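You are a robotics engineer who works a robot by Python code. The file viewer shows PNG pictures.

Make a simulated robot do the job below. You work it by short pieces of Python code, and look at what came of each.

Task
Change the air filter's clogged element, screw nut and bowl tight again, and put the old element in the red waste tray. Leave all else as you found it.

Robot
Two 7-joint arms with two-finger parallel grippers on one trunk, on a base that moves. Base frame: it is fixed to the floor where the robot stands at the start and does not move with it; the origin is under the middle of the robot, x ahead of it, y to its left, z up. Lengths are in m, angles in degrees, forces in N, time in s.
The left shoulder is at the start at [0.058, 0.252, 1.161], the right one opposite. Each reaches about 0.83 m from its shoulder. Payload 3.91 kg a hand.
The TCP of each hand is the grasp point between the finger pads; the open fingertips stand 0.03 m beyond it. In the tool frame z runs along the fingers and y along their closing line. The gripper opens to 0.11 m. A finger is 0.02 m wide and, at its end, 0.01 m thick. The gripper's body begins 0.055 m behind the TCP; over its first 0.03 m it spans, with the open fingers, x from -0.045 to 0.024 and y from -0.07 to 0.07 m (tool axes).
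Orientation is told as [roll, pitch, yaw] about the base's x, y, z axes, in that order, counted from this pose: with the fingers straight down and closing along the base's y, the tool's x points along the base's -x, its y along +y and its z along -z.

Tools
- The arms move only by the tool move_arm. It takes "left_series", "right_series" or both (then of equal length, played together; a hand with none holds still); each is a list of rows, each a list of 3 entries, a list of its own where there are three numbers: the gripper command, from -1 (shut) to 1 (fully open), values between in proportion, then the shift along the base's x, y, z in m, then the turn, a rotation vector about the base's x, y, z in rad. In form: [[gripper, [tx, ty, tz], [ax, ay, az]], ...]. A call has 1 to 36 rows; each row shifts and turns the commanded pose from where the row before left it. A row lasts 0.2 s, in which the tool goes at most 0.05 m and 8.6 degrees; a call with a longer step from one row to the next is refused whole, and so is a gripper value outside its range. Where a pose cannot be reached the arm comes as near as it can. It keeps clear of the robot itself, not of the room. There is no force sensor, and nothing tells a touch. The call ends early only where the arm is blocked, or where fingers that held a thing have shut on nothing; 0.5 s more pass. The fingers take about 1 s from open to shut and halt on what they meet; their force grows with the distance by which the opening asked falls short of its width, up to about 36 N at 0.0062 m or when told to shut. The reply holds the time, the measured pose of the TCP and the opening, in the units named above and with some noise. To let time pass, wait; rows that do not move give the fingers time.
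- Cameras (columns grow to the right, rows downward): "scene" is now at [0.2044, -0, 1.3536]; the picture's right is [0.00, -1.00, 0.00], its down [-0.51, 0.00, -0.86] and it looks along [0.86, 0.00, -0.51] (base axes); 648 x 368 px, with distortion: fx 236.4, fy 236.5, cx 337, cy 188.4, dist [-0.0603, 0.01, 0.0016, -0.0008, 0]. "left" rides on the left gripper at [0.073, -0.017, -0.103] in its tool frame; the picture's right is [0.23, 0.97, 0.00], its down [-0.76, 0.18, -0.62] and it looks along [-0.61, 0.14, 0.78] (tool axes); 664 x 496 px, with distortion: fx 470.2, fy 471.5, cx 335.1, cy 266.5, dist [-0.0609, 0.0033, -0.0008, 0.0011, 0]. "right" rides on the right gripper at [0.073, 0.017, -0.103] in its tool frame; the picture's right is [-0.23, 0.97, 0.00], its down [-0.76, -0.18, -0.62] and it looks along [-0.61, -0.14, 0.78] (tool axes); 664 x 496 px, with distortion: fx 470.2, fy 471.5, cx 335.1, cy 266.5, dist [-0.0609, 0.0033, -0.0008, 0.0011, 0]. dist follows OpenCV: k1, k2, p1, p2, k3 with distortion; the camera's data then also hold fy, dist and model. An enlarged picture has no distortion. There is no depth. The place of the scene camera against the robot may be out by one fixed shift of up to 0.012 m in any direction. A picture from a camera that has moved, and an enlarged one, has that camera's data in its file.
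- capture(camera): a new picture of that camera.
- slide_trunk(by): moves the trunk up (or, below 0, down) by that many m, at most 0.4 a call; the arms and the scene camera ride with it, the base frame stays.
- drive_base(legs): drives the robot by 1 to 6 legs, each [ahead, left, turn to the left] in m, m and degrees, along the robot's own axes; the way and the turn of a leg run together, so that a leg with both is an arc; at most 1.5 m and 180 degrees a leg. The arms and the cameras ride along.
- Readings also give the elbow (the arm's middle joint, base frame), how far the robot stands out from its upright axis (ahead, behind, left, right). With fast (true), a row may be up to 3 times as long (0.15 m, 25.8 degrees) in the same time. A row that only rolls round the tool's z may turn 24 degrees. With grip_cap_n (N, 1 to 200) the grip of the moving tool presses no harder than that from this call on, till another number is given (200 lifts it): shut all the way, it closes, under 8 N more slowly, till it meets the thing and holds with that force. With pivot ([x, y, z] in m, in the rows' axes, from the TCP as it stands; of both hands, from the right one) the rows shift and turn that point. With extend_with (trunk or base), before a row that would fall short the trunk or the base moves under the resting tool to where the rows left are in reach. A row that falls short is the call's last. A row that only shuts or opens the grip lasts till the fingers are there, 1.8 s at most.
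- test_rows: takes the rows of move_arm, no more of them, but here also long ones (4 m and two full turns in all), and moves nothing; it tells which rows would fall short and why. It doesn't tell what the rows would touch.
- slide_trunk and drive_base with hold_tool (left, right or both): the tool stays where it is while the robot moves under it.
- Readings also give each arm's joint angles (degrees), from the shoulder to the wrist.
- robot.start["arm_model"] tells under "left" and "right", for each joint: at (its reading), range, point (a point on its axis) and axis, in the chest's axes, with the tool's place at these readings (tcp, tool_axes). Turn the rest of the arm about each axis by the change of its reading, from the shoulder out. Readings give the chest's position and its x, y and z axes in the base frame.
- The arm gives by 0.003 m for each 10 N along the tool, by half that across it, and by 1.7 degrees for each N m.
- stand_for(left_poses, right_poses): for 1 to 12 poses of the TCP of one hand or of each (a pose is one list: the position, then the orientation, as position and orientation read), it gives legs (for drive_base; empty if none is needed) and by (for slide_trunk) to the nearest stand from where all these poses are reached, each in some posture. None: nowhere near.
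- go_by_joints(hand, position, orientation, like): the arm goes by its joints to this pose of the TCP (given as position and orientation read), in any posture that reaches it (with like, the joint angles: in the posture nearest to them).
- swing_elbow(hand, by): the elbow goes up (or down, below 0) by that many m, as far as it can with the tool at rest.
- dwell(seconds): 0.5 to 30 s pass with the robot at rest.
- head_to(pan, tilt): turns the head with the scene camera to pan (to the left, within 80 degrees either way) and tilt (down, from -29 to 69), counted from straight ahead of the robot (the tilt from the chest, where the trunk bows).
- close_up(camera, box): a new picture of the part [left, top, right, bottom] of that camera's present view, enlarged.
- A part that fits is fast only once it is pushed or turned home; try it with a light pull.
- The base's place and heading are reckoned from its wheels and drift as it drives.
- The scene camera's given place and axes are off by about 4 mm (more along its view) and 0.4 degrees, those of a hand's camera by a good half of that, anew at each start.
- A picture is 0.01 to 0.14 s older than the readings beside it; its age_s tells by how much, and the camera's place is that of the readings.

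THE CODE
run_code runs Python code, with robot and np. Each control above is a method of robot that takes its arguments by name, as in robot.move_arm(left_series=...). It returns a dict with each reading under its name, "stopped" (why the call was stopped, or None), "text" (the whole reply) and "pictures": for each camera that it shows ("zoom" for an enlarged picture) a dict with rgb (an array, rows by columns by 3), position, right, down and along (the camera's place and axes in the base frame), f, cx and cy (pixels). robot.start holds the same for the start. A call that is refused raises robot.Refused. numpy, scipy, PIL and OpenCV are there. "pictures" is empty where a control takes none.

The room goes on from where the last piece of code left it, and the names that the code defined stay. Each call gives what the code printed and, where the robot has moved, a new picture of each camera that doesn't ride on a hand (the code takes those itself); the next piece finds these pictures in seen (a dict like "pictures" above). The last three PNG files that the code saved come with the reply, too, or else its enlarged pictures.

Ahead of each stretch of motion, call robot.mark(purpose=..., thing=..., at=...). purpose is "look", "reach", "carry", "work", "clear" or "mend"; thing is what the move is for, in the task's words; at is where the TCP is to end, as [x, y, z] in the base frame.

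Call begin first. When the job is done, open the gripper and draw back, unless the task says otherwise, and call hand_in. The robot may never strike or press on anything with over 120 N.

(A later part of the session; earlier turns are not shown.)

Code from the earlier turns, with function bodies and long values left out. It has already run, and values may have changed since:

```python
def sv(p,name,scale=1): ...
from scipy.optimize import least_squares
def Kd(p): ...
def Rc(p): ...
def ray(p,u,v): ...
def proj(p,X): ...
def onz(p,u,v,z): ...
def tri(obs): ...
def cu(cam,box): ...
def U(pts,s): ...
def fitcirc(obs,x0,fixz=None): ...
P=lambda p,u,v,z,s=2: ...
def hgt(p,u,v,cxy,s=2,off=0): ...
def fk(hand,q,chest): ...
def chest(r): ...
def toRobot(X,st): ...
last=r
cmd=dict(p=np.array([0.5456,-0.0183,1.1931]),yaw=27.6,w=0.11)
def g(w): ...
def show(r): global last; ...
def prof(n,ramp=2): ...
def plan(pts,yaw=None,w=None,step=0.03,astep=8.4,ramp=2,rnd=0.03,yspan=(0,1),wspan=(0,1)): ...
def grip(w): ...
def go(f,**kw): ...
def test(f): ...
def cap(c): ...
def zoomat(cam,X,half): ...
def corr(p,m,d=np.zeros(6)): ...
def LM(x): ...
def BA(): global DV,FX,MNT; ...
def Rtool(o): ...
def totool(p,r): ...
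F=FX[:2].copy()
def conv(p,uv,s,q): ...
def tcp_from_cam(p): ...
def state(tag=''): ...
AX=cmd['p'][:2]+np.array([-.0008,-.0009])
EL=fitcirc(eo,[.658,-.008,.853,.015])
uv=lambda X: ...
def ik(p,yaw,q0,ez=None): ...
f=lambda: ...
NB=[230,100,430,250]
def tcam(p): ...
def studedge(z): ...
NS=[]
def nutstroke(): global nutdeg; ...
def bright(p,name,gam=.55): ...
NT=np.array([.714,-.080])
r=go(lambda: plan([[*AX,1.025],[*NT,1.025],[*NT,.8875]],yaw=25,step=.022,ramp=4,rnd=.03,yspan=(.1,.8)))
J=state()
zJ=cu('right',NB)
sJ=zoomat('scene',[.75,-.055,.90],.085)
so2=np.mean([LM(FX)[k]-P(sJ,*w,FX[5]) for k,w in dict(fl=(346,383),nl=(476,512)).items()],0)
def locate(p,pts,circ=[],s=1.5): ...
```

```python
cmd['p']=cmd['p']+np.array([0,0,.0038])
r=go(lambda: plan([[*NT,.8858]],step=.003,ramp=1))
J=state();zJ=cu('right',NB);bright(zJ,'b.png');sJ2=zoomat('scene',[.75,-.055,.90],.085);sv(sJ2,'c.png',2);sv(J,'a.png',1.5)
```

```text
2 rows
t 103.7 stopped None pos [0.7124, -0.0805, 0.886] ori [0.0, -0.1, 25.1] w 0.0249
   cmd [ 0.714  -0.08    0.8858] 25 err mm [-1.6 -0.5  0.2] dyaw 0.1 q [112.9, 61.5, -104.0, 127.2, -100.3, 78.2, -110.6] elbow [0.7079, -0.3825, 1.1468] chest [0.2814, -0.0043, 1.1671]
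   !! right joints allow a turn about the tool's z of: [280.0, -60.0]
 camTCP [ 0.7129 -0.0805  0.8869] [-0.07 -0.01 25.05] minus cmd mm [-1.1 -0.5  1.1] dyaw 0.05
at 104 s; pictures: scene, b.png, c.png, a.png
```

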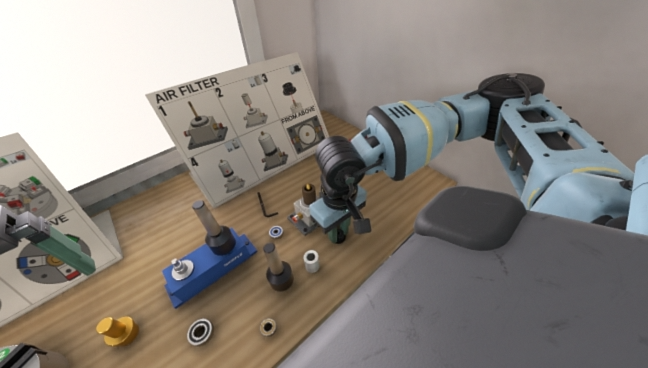

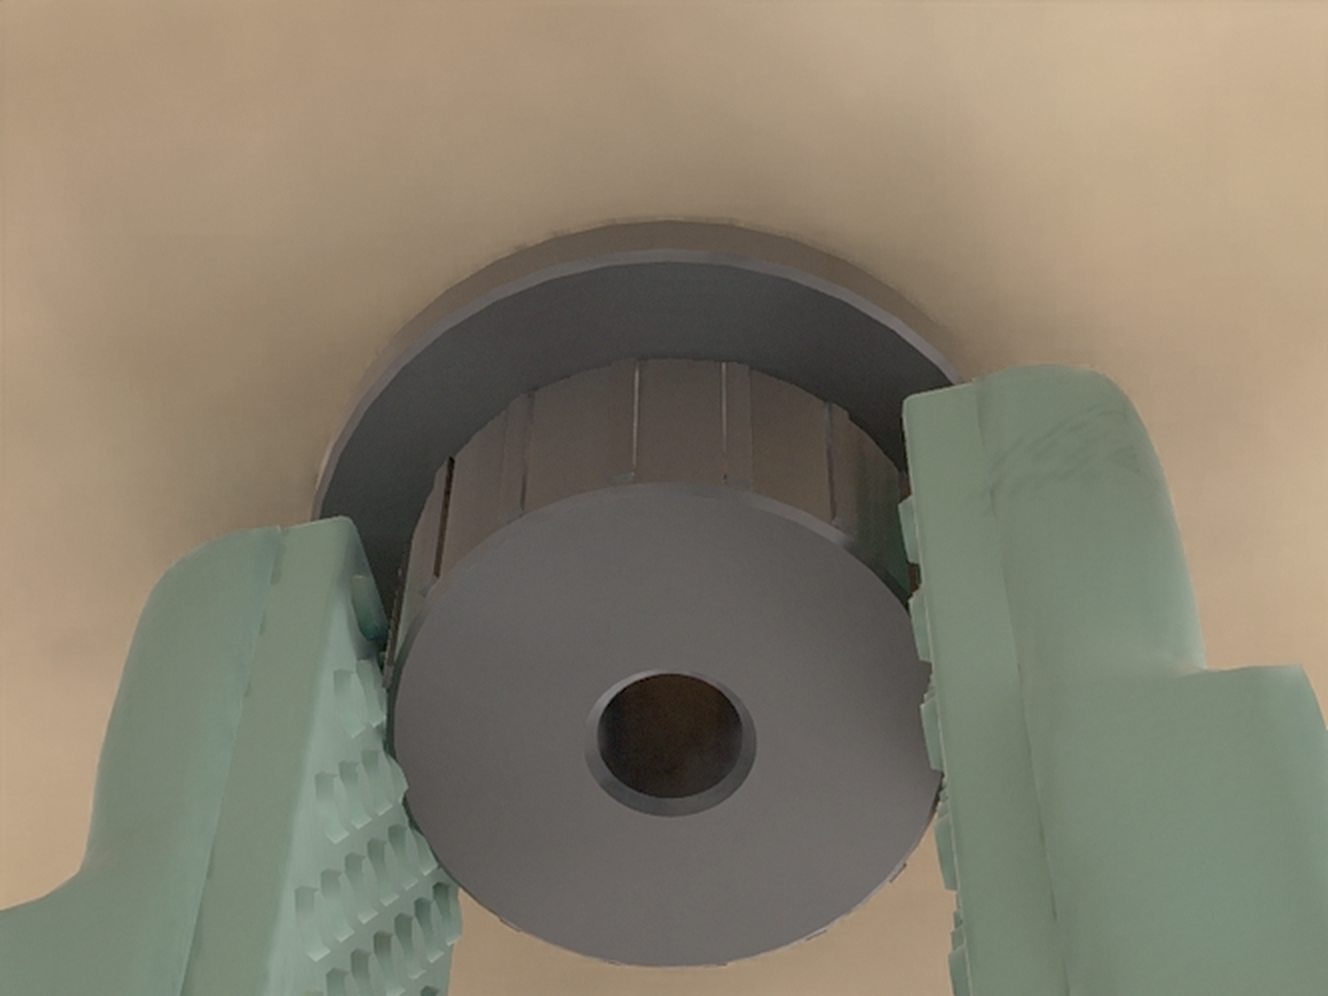

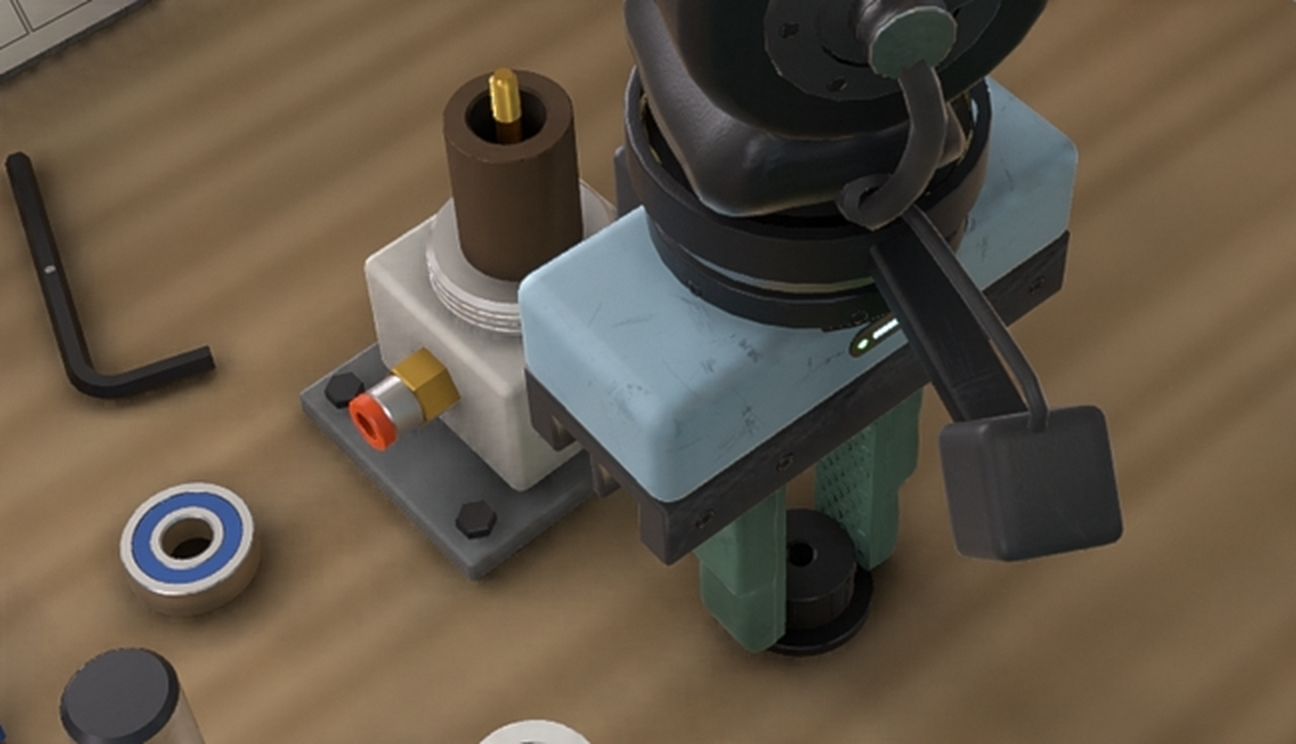

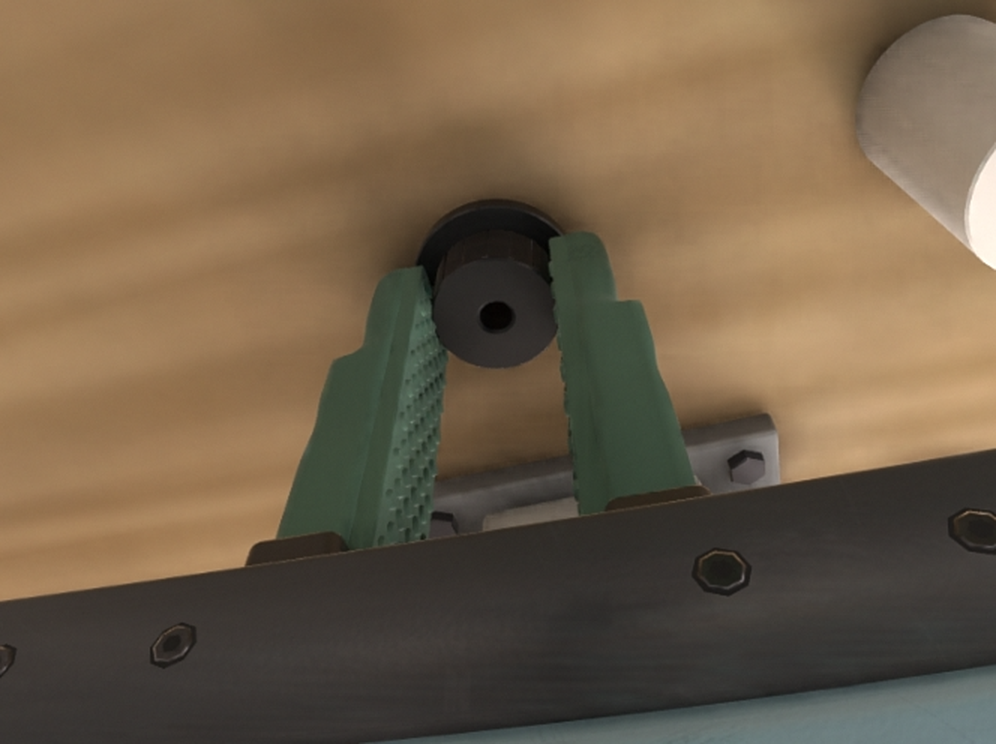

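```python
NUTSET=(dict(cmd),J,zJ)
robot.mark(purpose='clear',thing="nut",at=[.714,-.080,.886])
r=go(lambda: grip(.048));J2=state();zJ2=cu('right',NB);bright(zJ2,'a.png')
robot.mark(purpose='reach',thing="clogged element",at=[float(AX[0]),float(AX[1]),.958])
r=go(lambda: plan([[*NT,1.02],[*AX,1.02],[*AX,.958]],yaw=-40,w=.052,step=.025,ramp=3,rnd=.03,yspan=(.25,.95)))
K=state();zK=cu('right',[200,110,460,305]);bright(zK,'b.png');sK=zoomat('scene',[.75,-.055,.90],.085);sv(sK,'c.png',2)
```

```text
1 rows
t 104.5 stopped None pos [0.713, -0.0811, 0.8828] ori [-0.1, -0.1, 25.1] w 0.0477
   cmd [ 0.714  -0.08    0.8858] 25 err mm [-1.  -1.1 -3. ] dyaw 0.1 q [112.6, 61.4, -104.2, 127.1, -100.8, 77.9, -110.5] elbow [0.7058, -0.3827, 1.1443] chest [0.2819, -0.0043, 1.167]
   !! right joints allow a turn about the tool's z of: [280.0, -60.0]
 camTCP [ 0.7126 -0.0802  0.8845] [-0.03 -0.04 25.11] minus cmd mm [-1.4 -0.2 -1.3] dyaw 0.11
15 rows
t 108.0 stopped None pos [0.7891, -0.0312, 0.9554] ori [0.1, 0.0, -39.9] w 0.0507
   cmd [ 0.7916 -0.0304  0.958 ] -40 err mm [-2.5 -0.8 -2.6] dyaw 0.1 q [121.3, 52.1, -100.8, 109.2, -88.0, 83.5, -55.9] elbow [0.7274, -0.3313, 1.1808] chest [0.282, -0.0046, 1.1678]
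   !! right joints allow a turn about the tool's z of: [230.0, -110.0]
 camTCP [ 0.7899 -0.0308  0.956 ] [ -0.08  -0.06 -39.87] minus cmd mm [-1.6 -0.4 -2. ] dyaw 0.13
at 108 s; pictures: scene, a.png, b.png, c.png
```

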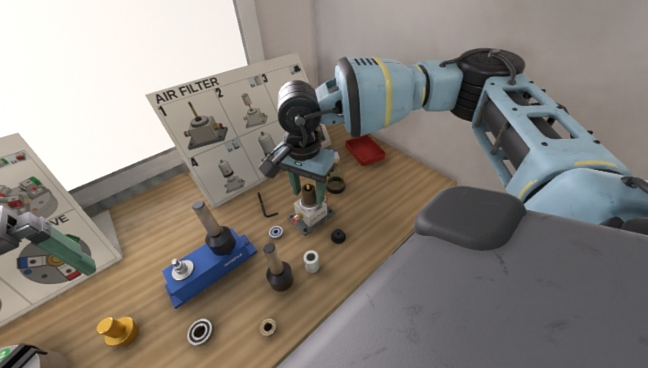

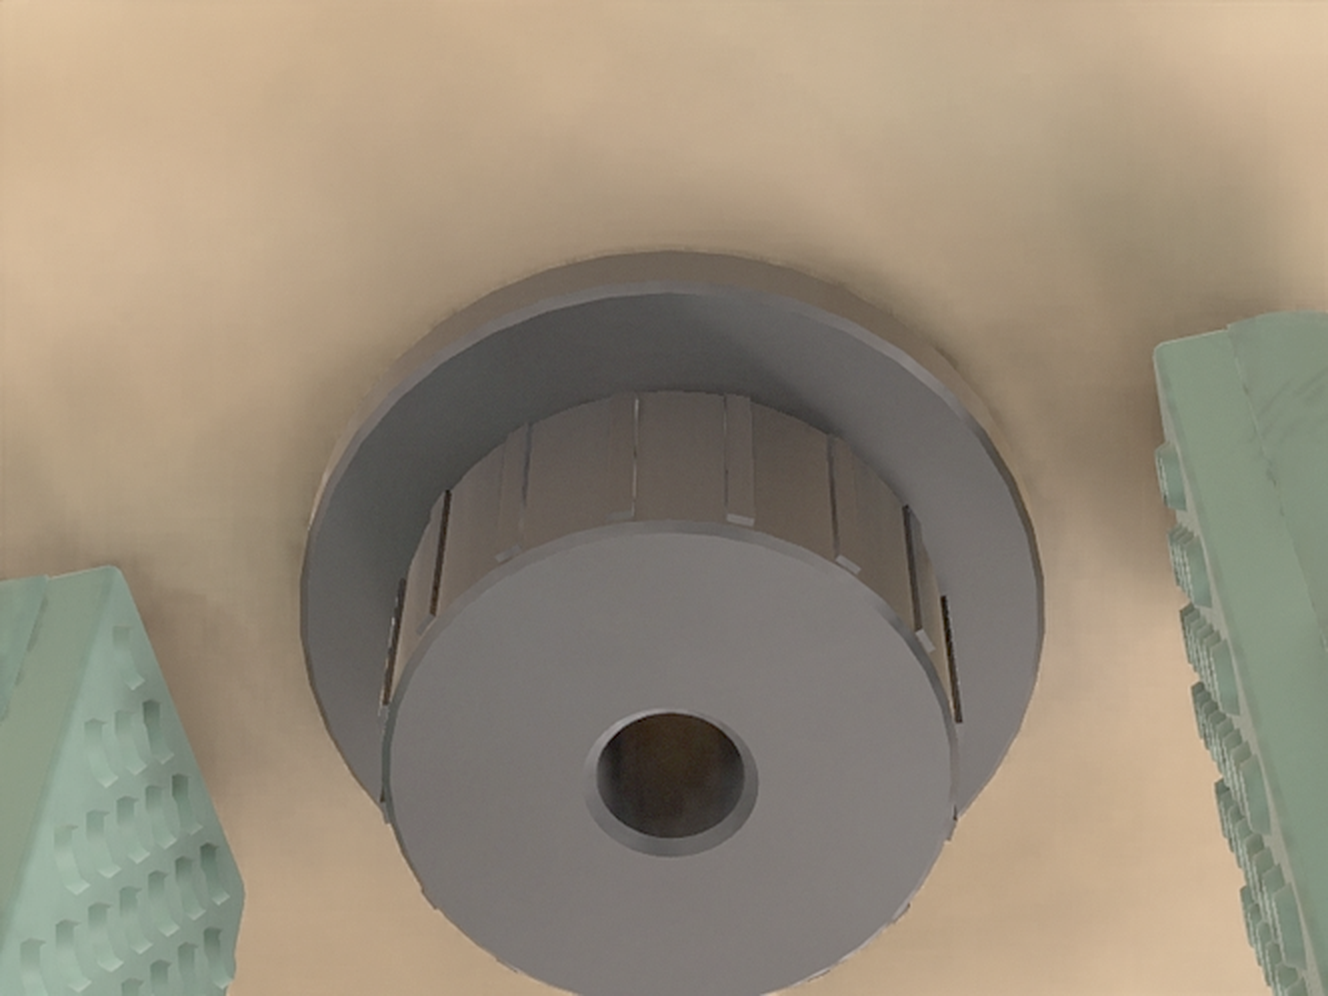

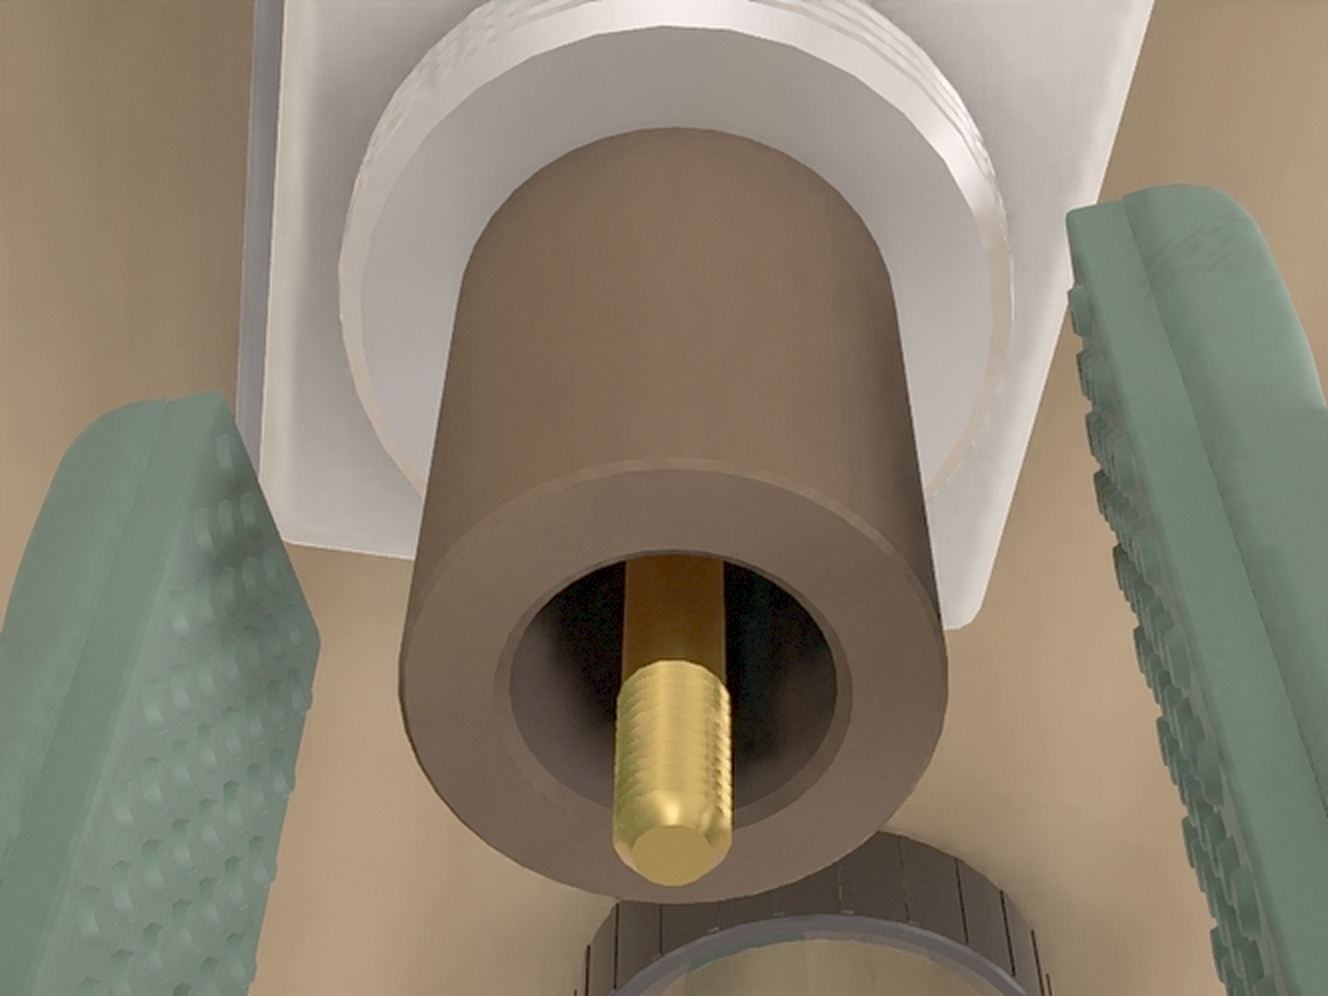

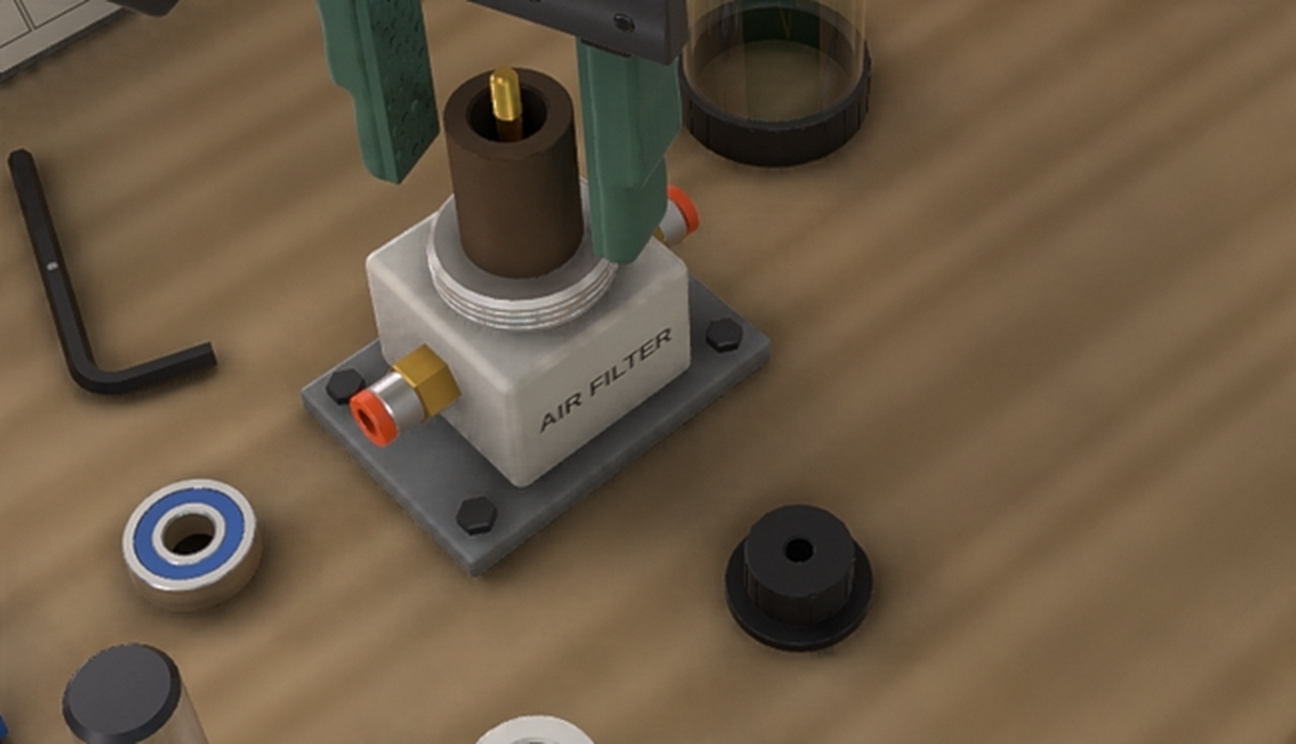

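```python
cmd['p']=cmd['p']+np.array([-.0005,0,-.0018])
print('el in tool',P(tcam(zK),673,683,-.0004),'stud',P(tcam(zK),672,855,-.0126))
r=go(lambda: plan([[*AX,.956]],w=.044)+grip(0),grip_cap_n=20)
K1=state();EB=[200,110,460,305];zK1=cu('right',EB);OLD=(dict(cmd),K1,zK1,cu('right',[190,0,430,180]),sK)
assert .026<r['right_grip_width']<.033
TR=np.array([.995,-.243])
robot.mark(purpose='carry',thing="clogged element to the red waste tray",at=[.995,-.243,.898])
f=lambda: plan([[*AX,1.05],[.94,-.185,1.04],[*TR,.99],[*TR,.93]],yaw=-79,step=.024,ramp=5,rnd=.03,yspan=(.2,.9))
old=dict(cmd);rows=f();cmd.update(old);tx=robot.test_rows(right_series=rows)['text'];print(tx)
assert 'every row' in tx
r=go(f)
M=state();sv(M,'a.png',1.5);sM=zoomat('scene',[*TR,.89],.09);sv(sM,'b.png',2);sF=zoomat('scene',[*F,.92],.065);sv(sF,'c.png',2);print(r['stands out'])
```

```text
el in tool [ 0.0012  0.0008 -0.0004] stud [-0.0004  0.0004 -0.0126]
2 rows
t 109.5 stopped None pos [0.7909, -0.0314, 0.9565] ori [0.1, 0.0, -39.9] w 0.029
   cmd [ 0.7916 -0.0304  0.956 ] -40 err mm [-0.7 -1.   0.5] dyaw 0.1 q [121.2, 52.2, -100.8, 109.0, -88.0, 83.5, -56.2] elbow [0.7287, -0.331, 1.1779] chest [0.282, -0.0046, 1.1678]
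   !! right joints allow a turn about the tool's z of: [230.0, -110.0]
 camTCP [ 0.7908 -0.0312  0.9569] [  0.02  -0.15 -39.8 ] minus cmd mm [-0.7 -0.8  0.9] dyaw 0.2
every row is in reach
24 rows
t 114.8 stopped None pos [0.9962, -0.245, 0.9291] ori [0.0, 0.0, -78.8] w 0.029
   cmd [ 0.995 -0.243  0.93 ] -79 err mm [ 1.2 -2.  -0.9] dyaw 0.2 q [117.0, 58.8, -101.9, 61.1, -84.2, 81.8, -71.9] elbow [0.7131, -0.3654, 1.1593] chest [0.2815, -0.0042, 1.1656]
   !! right joints allow a turn about the tool's z of: [240.0, -100.0]
 camTCP [ 0.9962 -0.244   0.93  ] [  0.04  -0.02 -78.83] minus cmd mm [ 1.2 -1.   0. ] dyaw 0.17
[0.622, 0.283, 0.487, 0.601]
at 115 s; pictures: scene, a.png, b.png, c.png
```

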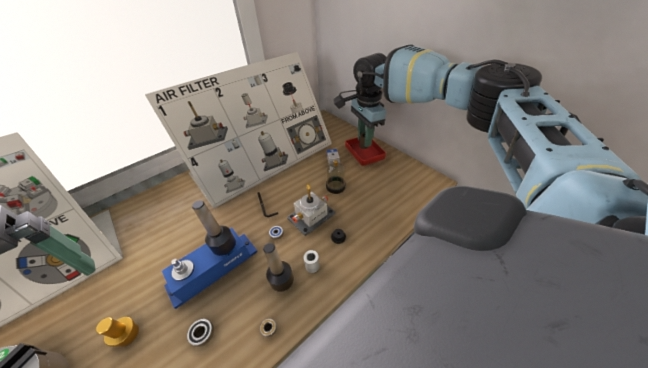

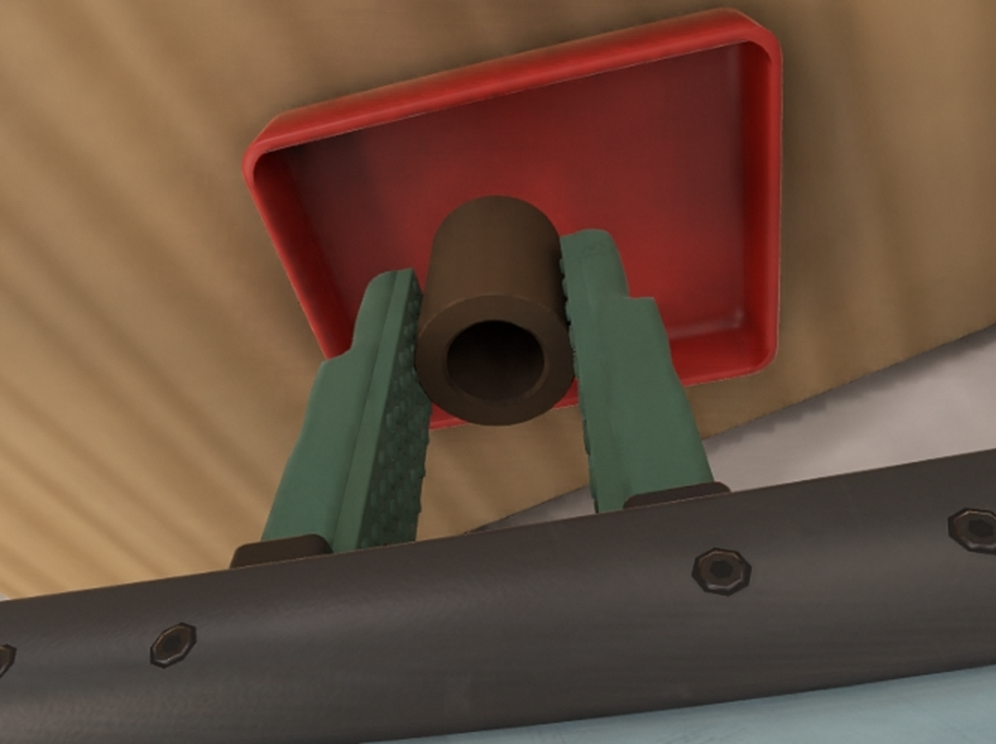

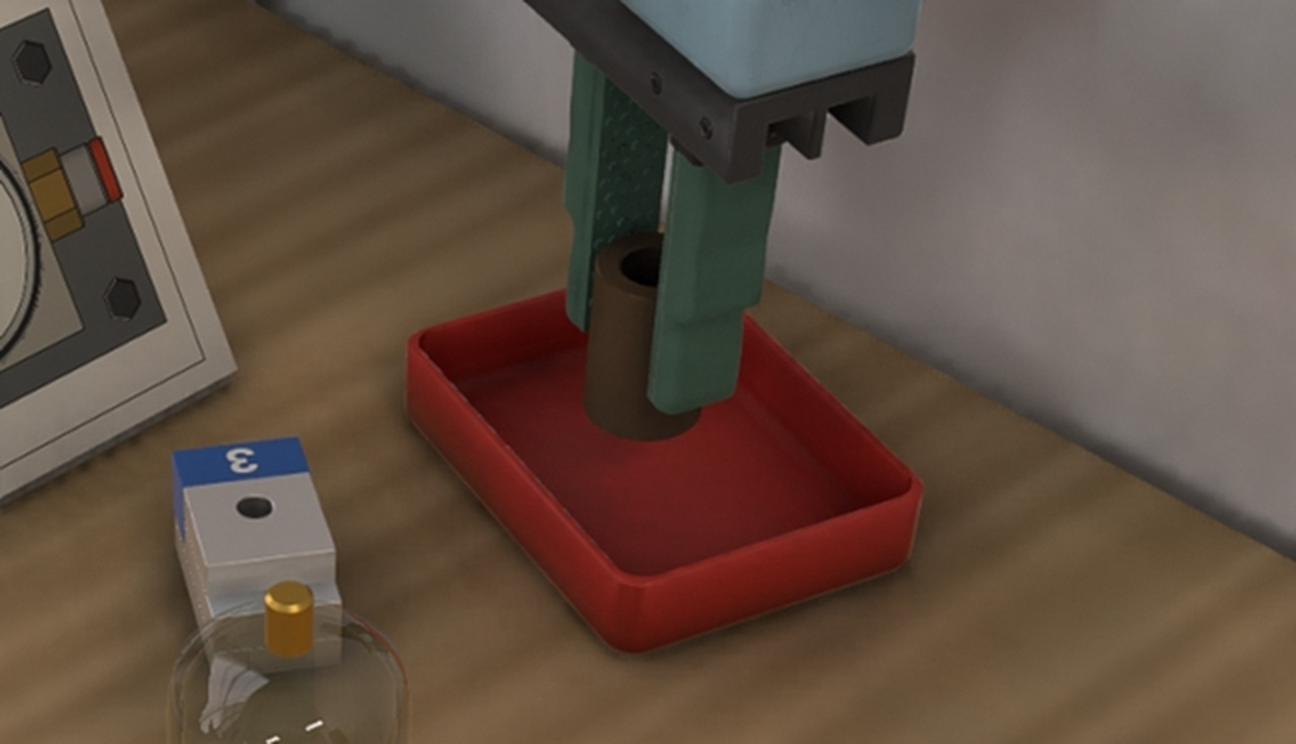

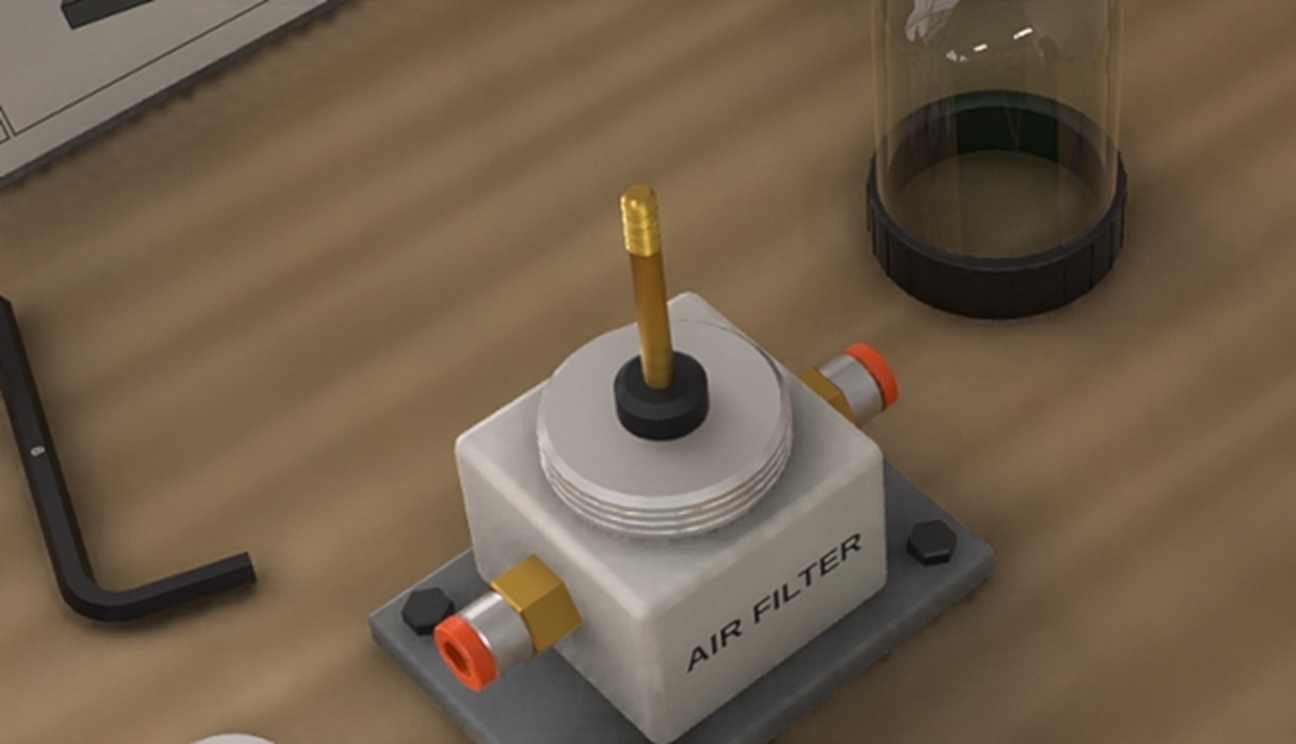

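```python
r=go(lambda: plan([[*TR,.8985]],step=.010,ramp=2))
M2=state();sv(M2,'a.png',1.5);sM2=zoomat('scene',[*TR,.89],.09);sv(sM2,'b.png',2)
sEl=zoomat('scene',[.657,.02,.90],.085);sv(sEl,'c.png',2)
```

```text
6 rows
t 116.1 stopped None pos [0.9939, -0.2429, 0.9006] ori [0.1, 0.0, -78.8] w 0.029
   cmd [ 0.995  -0.243   0.8985] -79 err mm [-1.1  0.1  2.1] dyaw 0.2 q [113.5, 58.1, -101.9, 60.0, -84.1, 78.5, -72.3] elbow [0.7173, -0.365, 1.1473] chest [0.2814, -0.0043, 1.1657]
   !! right joints allow a turn about the tool's z of: [240.0, -100.0]
 camTCP [ 0.9954 -0.2439  0.9007] [  0.02  -0.07 -78.77] minus cmd mm [ 0.4 -0.9  2.2] dyaw 0.23
at 116 s; pictures: scene, a.png, b.png, c.png
```

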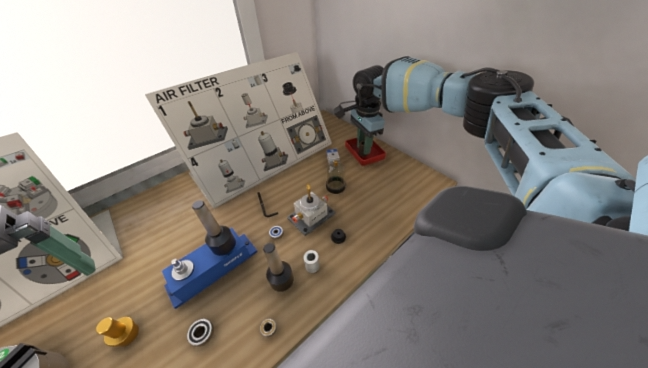

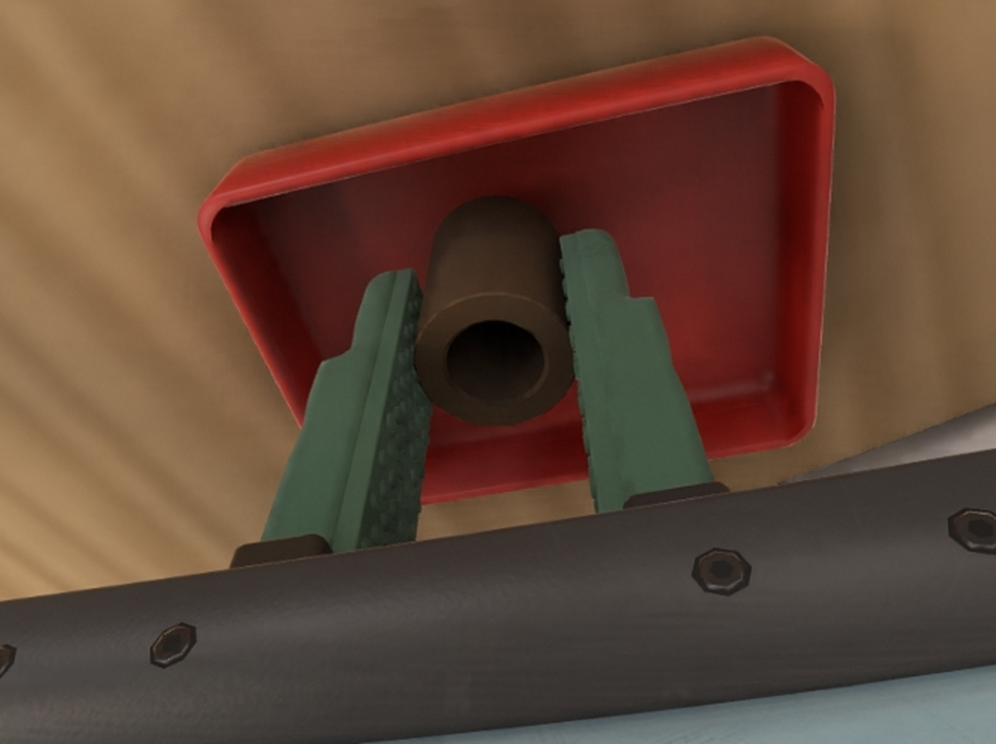

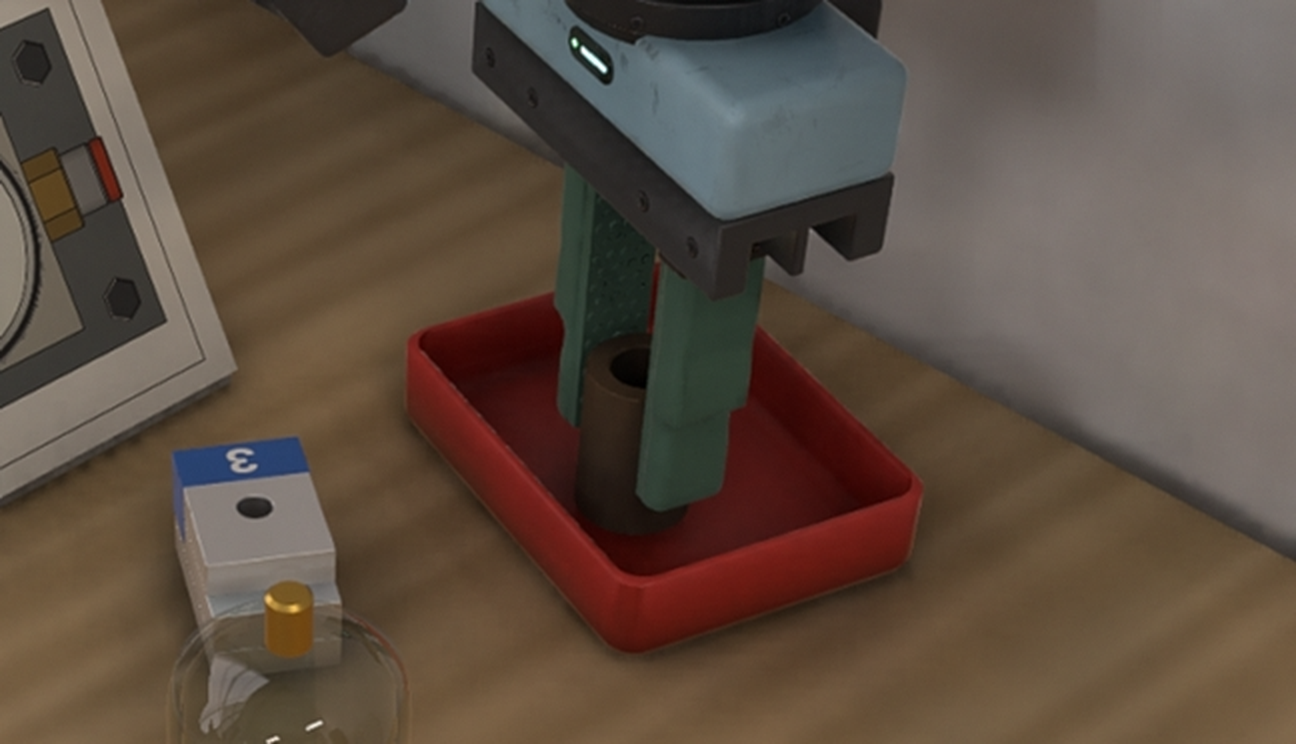

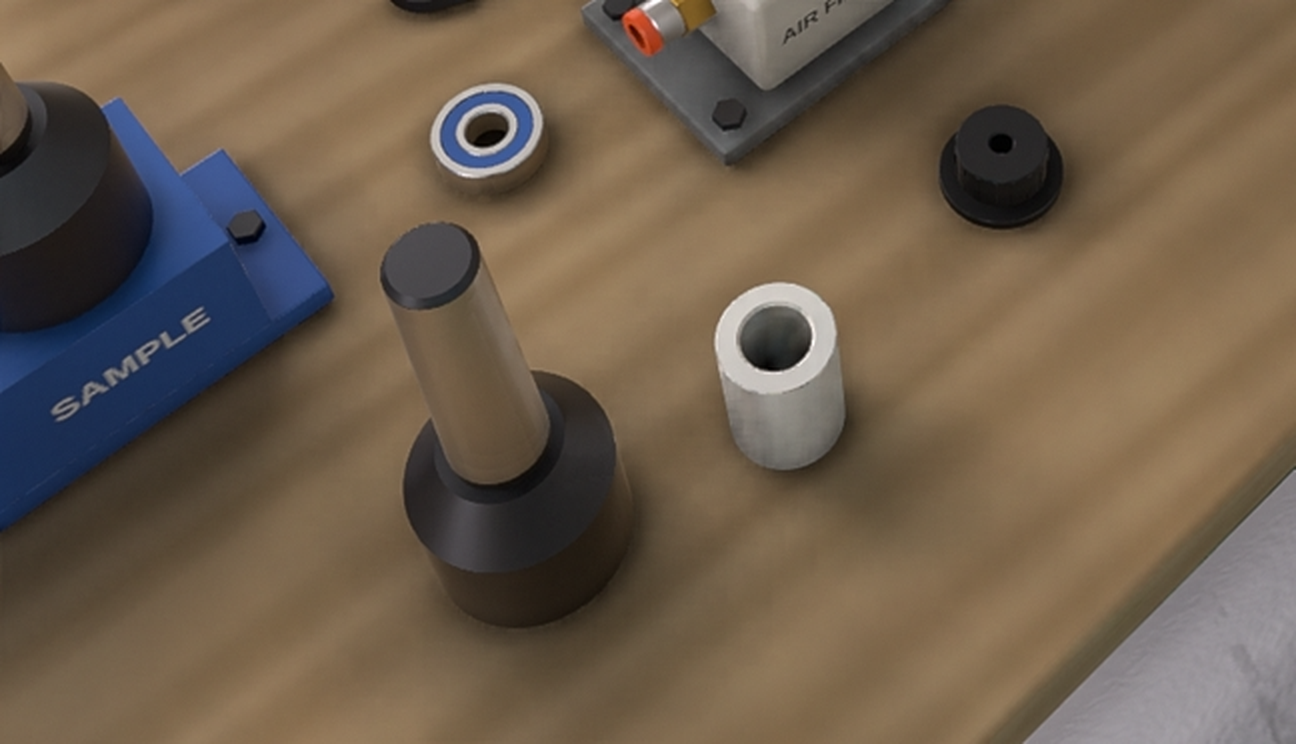

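```python
so3=LM(FX)['nl']-P(sEl,729,112,FX[5])
db=fitcirc([(sEl,U([(440,585),(475,617),(520,628),(575,612),(615,570),(632,520)],2))],[.65,.06,.854,.025],fixz=.854)[0]
print('drift',db[:2]+so3[:2],db[3],hgt(sEl,430,260,db)[0],'element',P(sEl,775,336,.896)+so3)
robot.mark(purpose='clear',thing="clogged element",at=[.995,-.243,.899])
r=go(lambda: grip(.046))
NE=np.array([.6588,-.0046])
robot.mark(purpose='reach',thing="new element",at=[.6588,-.0046,.903])
f=lambda: plan([[*TR,1.0],[.88,-.16,1.04],[*NE,1.04],[*NE,.935]],yaw=-100,w=.054,step=.034,ramp=4,rnd=.045,yspan=(.2,.7),wspan=(.25,.6))
old=dict(cmd);rows=f();cmd.update(old);tx=robot.test_rows(right_series=rows)['text'];print(tx)
assert 'every row' in tx
r=go(f)
N=state();sv(N,'a.png',1.5);sN=zoomat('scene',[.657,.02,.94],.11);sv(sN,'b.png',2);sv(zoomat('scene',[*TR,.89],.09),'c.png',2)
```

```text
drift [0.6472 0.0593] 0.024358634220511467 [0.6463 0.0563 0.9807] element [ 0.6589 -0.007   0.896 ]
1 rows
t 116.7 stopped None pos [0.9946, -0.2434, 0.8977] ori [0.1, -0.1, -78.8] w 0.046
   cmd [ 0.995  -0.243   0.8985] -79 err mm [-0.4 -0.4 -0.8] dyaw 0.2 q [113.4, 58.1, -101.9, 60.1, -84.1, 78.3, -72.3] elbow [0.7173, -0.365, 1.1473] chest [0.2815, -0.0043, 1.1656]
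   !! right joints allow a turn about the tool's z of: [240.0, -100.0]
every row is in reach
22 rows
t 121.4 stopped None pos [0.6583, -0.0046, 0.9352] ori [0.1, -0.3, -100.2] w 0.0529
   cmd [ 0.6588 -0.0046  0.935 ] -100 err mm [-0.5  0.   0.2] dyaw -0.2 q [123.0, 45.8, -105.3, 129.8, -91.5, 79.5, 31.1] elbow [0.7391, -0.298, 1.182] chest [0.2819, -0.0044, 1.1649]
   !! right joints allow a turn about the tool's z of: [140.0, -200.0]
 camTCP [ 0.6604 -0.0054  0.9362] [  -0.02   -0.29 -100.09] minus cmd mm [ 1.6 -0.8  1.2] dyaw -0.09
at 121 s; pictures: scene, a.png, b.png, c.png
```

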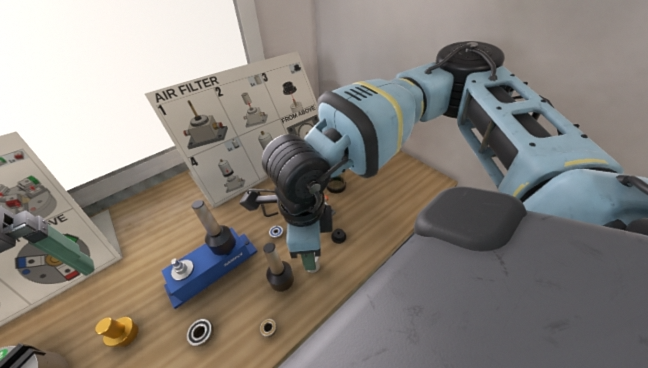

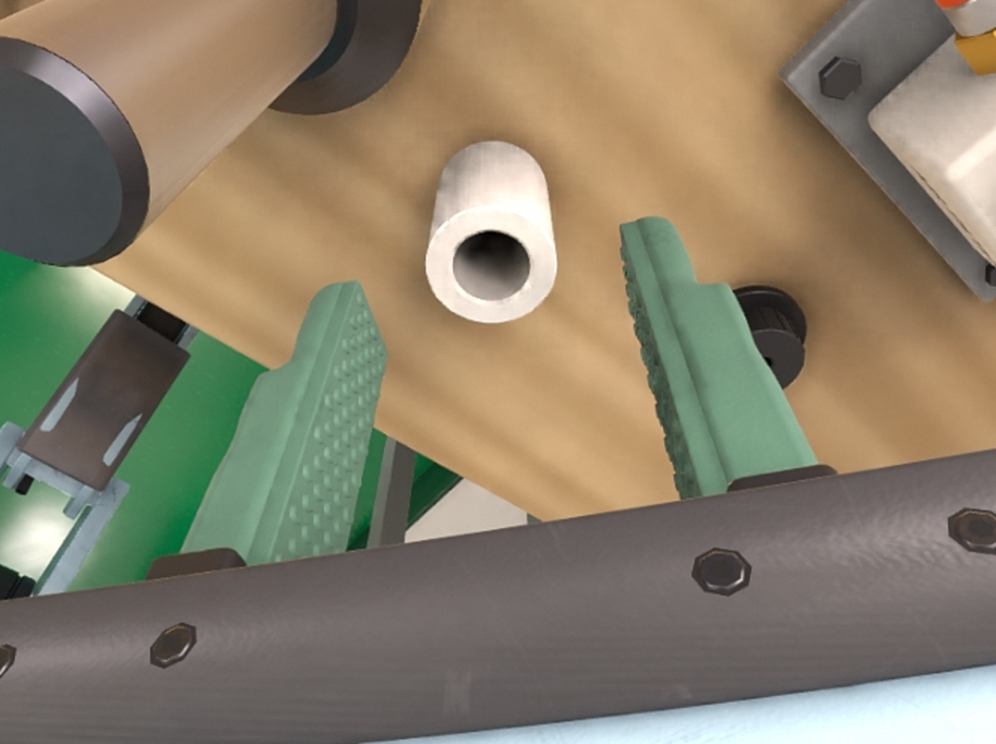

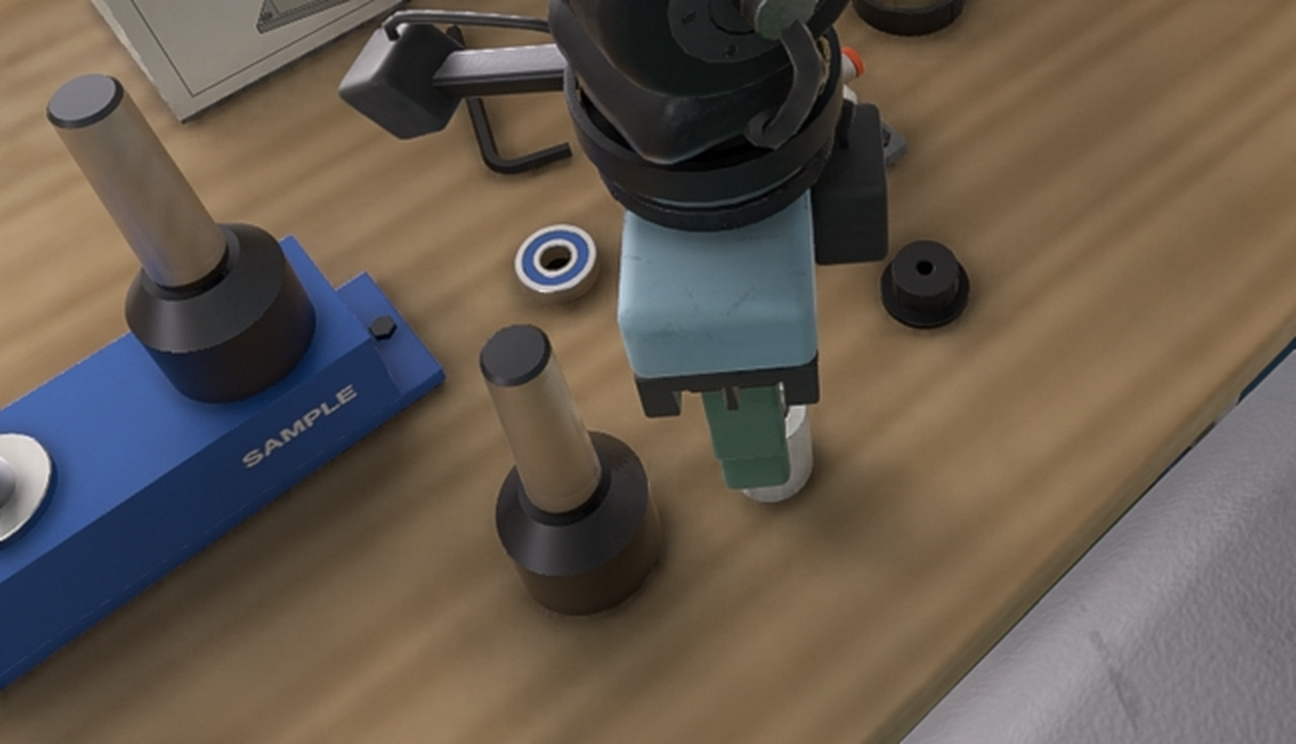

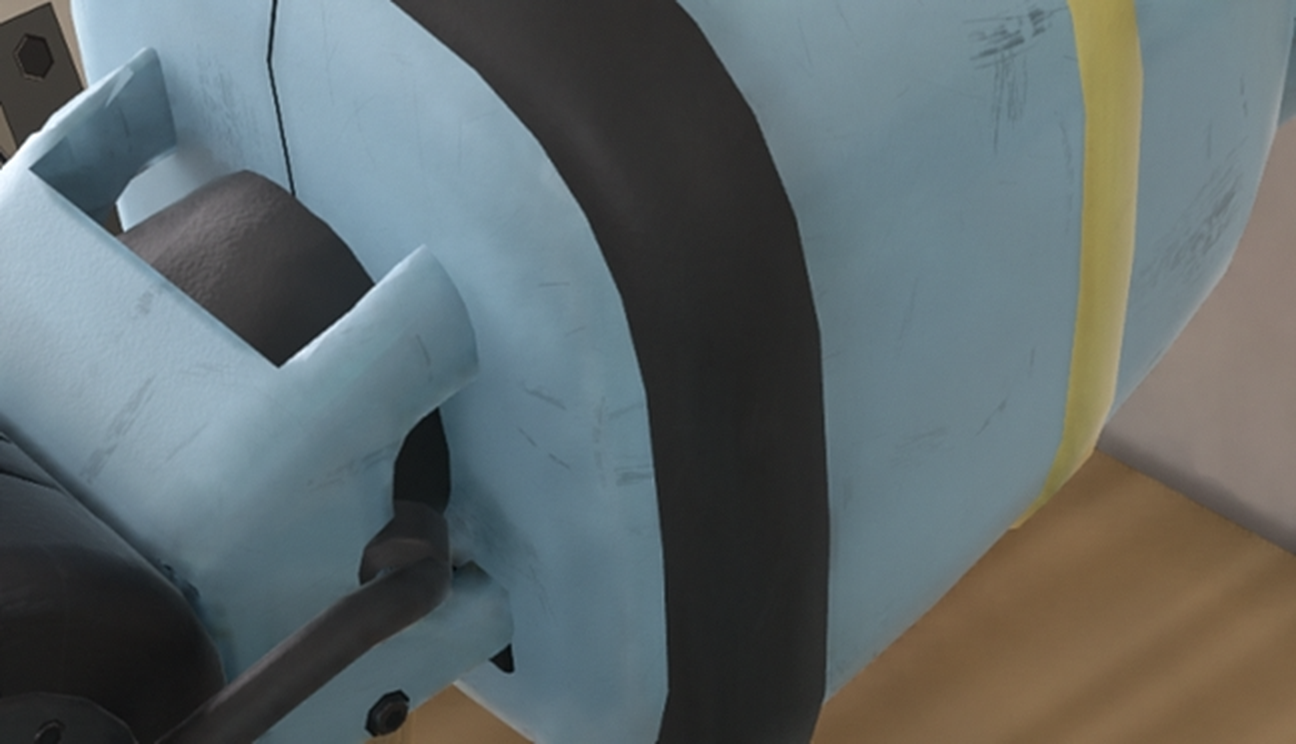

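```python
e=P(tcam(N),491,265,.039,1.5);print(e, fitcirc([(tcam(N),U([(426,262),(446,222),(492,208),(538,225),(556,266),(535,308),(490,323),(445,305)],1.5))],[0,0,.039,.015],fixz=.039))
REF=np.array([.0008,.0005])
d=(Rtool([0,0,cmd['yaw']])@np.r_[e[:2]-REF,0])[:2];print(d)
assert np.linalg.norm(d)<.005
NE=cmd['p'][:2]+d
r=go(lambda: plan([[*NE,.903]],w=.044,step=.012,ramp=2))
N1=state();zN1=cu('right',EB);sv(zN1,'a.png',2)
r=go(lambda: grip(0))
N2=state();zN2=cu('right',EB);sv(zN2,'b.png',2);sv(zoomat('scene',[.657,.02,.94],.11),'c.png',2)
```

```text
[ 0.0008 -0.001   0.039 ] (array([ 0.    , -0.0012,  0.039 ,  0.0145]), 0.00011008780052329414)
[-0.0015  0.0003]
4 rows
t 122.8 stopped None pos [0.6571, -0.0051, 0.9036] ori [0.0, -0.3, -100.1] w 0.0432
   cmd [ 0.6573 -0.0043  0.903 ] -100 err mm [-0.2 -0.8  0.6] dyaw -0.1 q [119.1, 45.2, -107.3, 129.2, -96.8, 77.3, 32.1] elbow [0.7448, -0.2926, 1.1667] chest [0.2819, -0.0044, 1.1649]
   !! right joints allow a turn about the tool's z of: [140.0, -200.0]
 camTCP [ 0.6575 -0.0055  0.9041] [   0.08   -0.26 -100.19] minus cmd mm [ 0.2 -1.2  1.1] dyaw -0.19
1 rows
t 124.0 stopped None pos [0.6571, -0.0051, 0.9036] ori [0.0, -0.3, -100.1] w 0.0284
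   cmd [ 0.6573 -0.0043  0.903 ] -100 err mm [-0.2 -0.8  0.6] dyaw -0.1 q [119.1, 45.2, -107.3, 129.2, -96.8, 77.3, 32.1] elbow [0.7448, -0.2926, 1.1667] chest [0.2819, -0.0044, 1.1649]
   !! right joints allow a turn about the tool's z of: [140.0, -200.0]
 camTCP [ 0.6575 -0.0054  0.9041] [   0.08   -0.26 -100.19] minus cmd mm [ 0.2 -1.1  1.1] dyaw -0.19
at 124 s; pictures: scene, a.png, b.png, c.png
```

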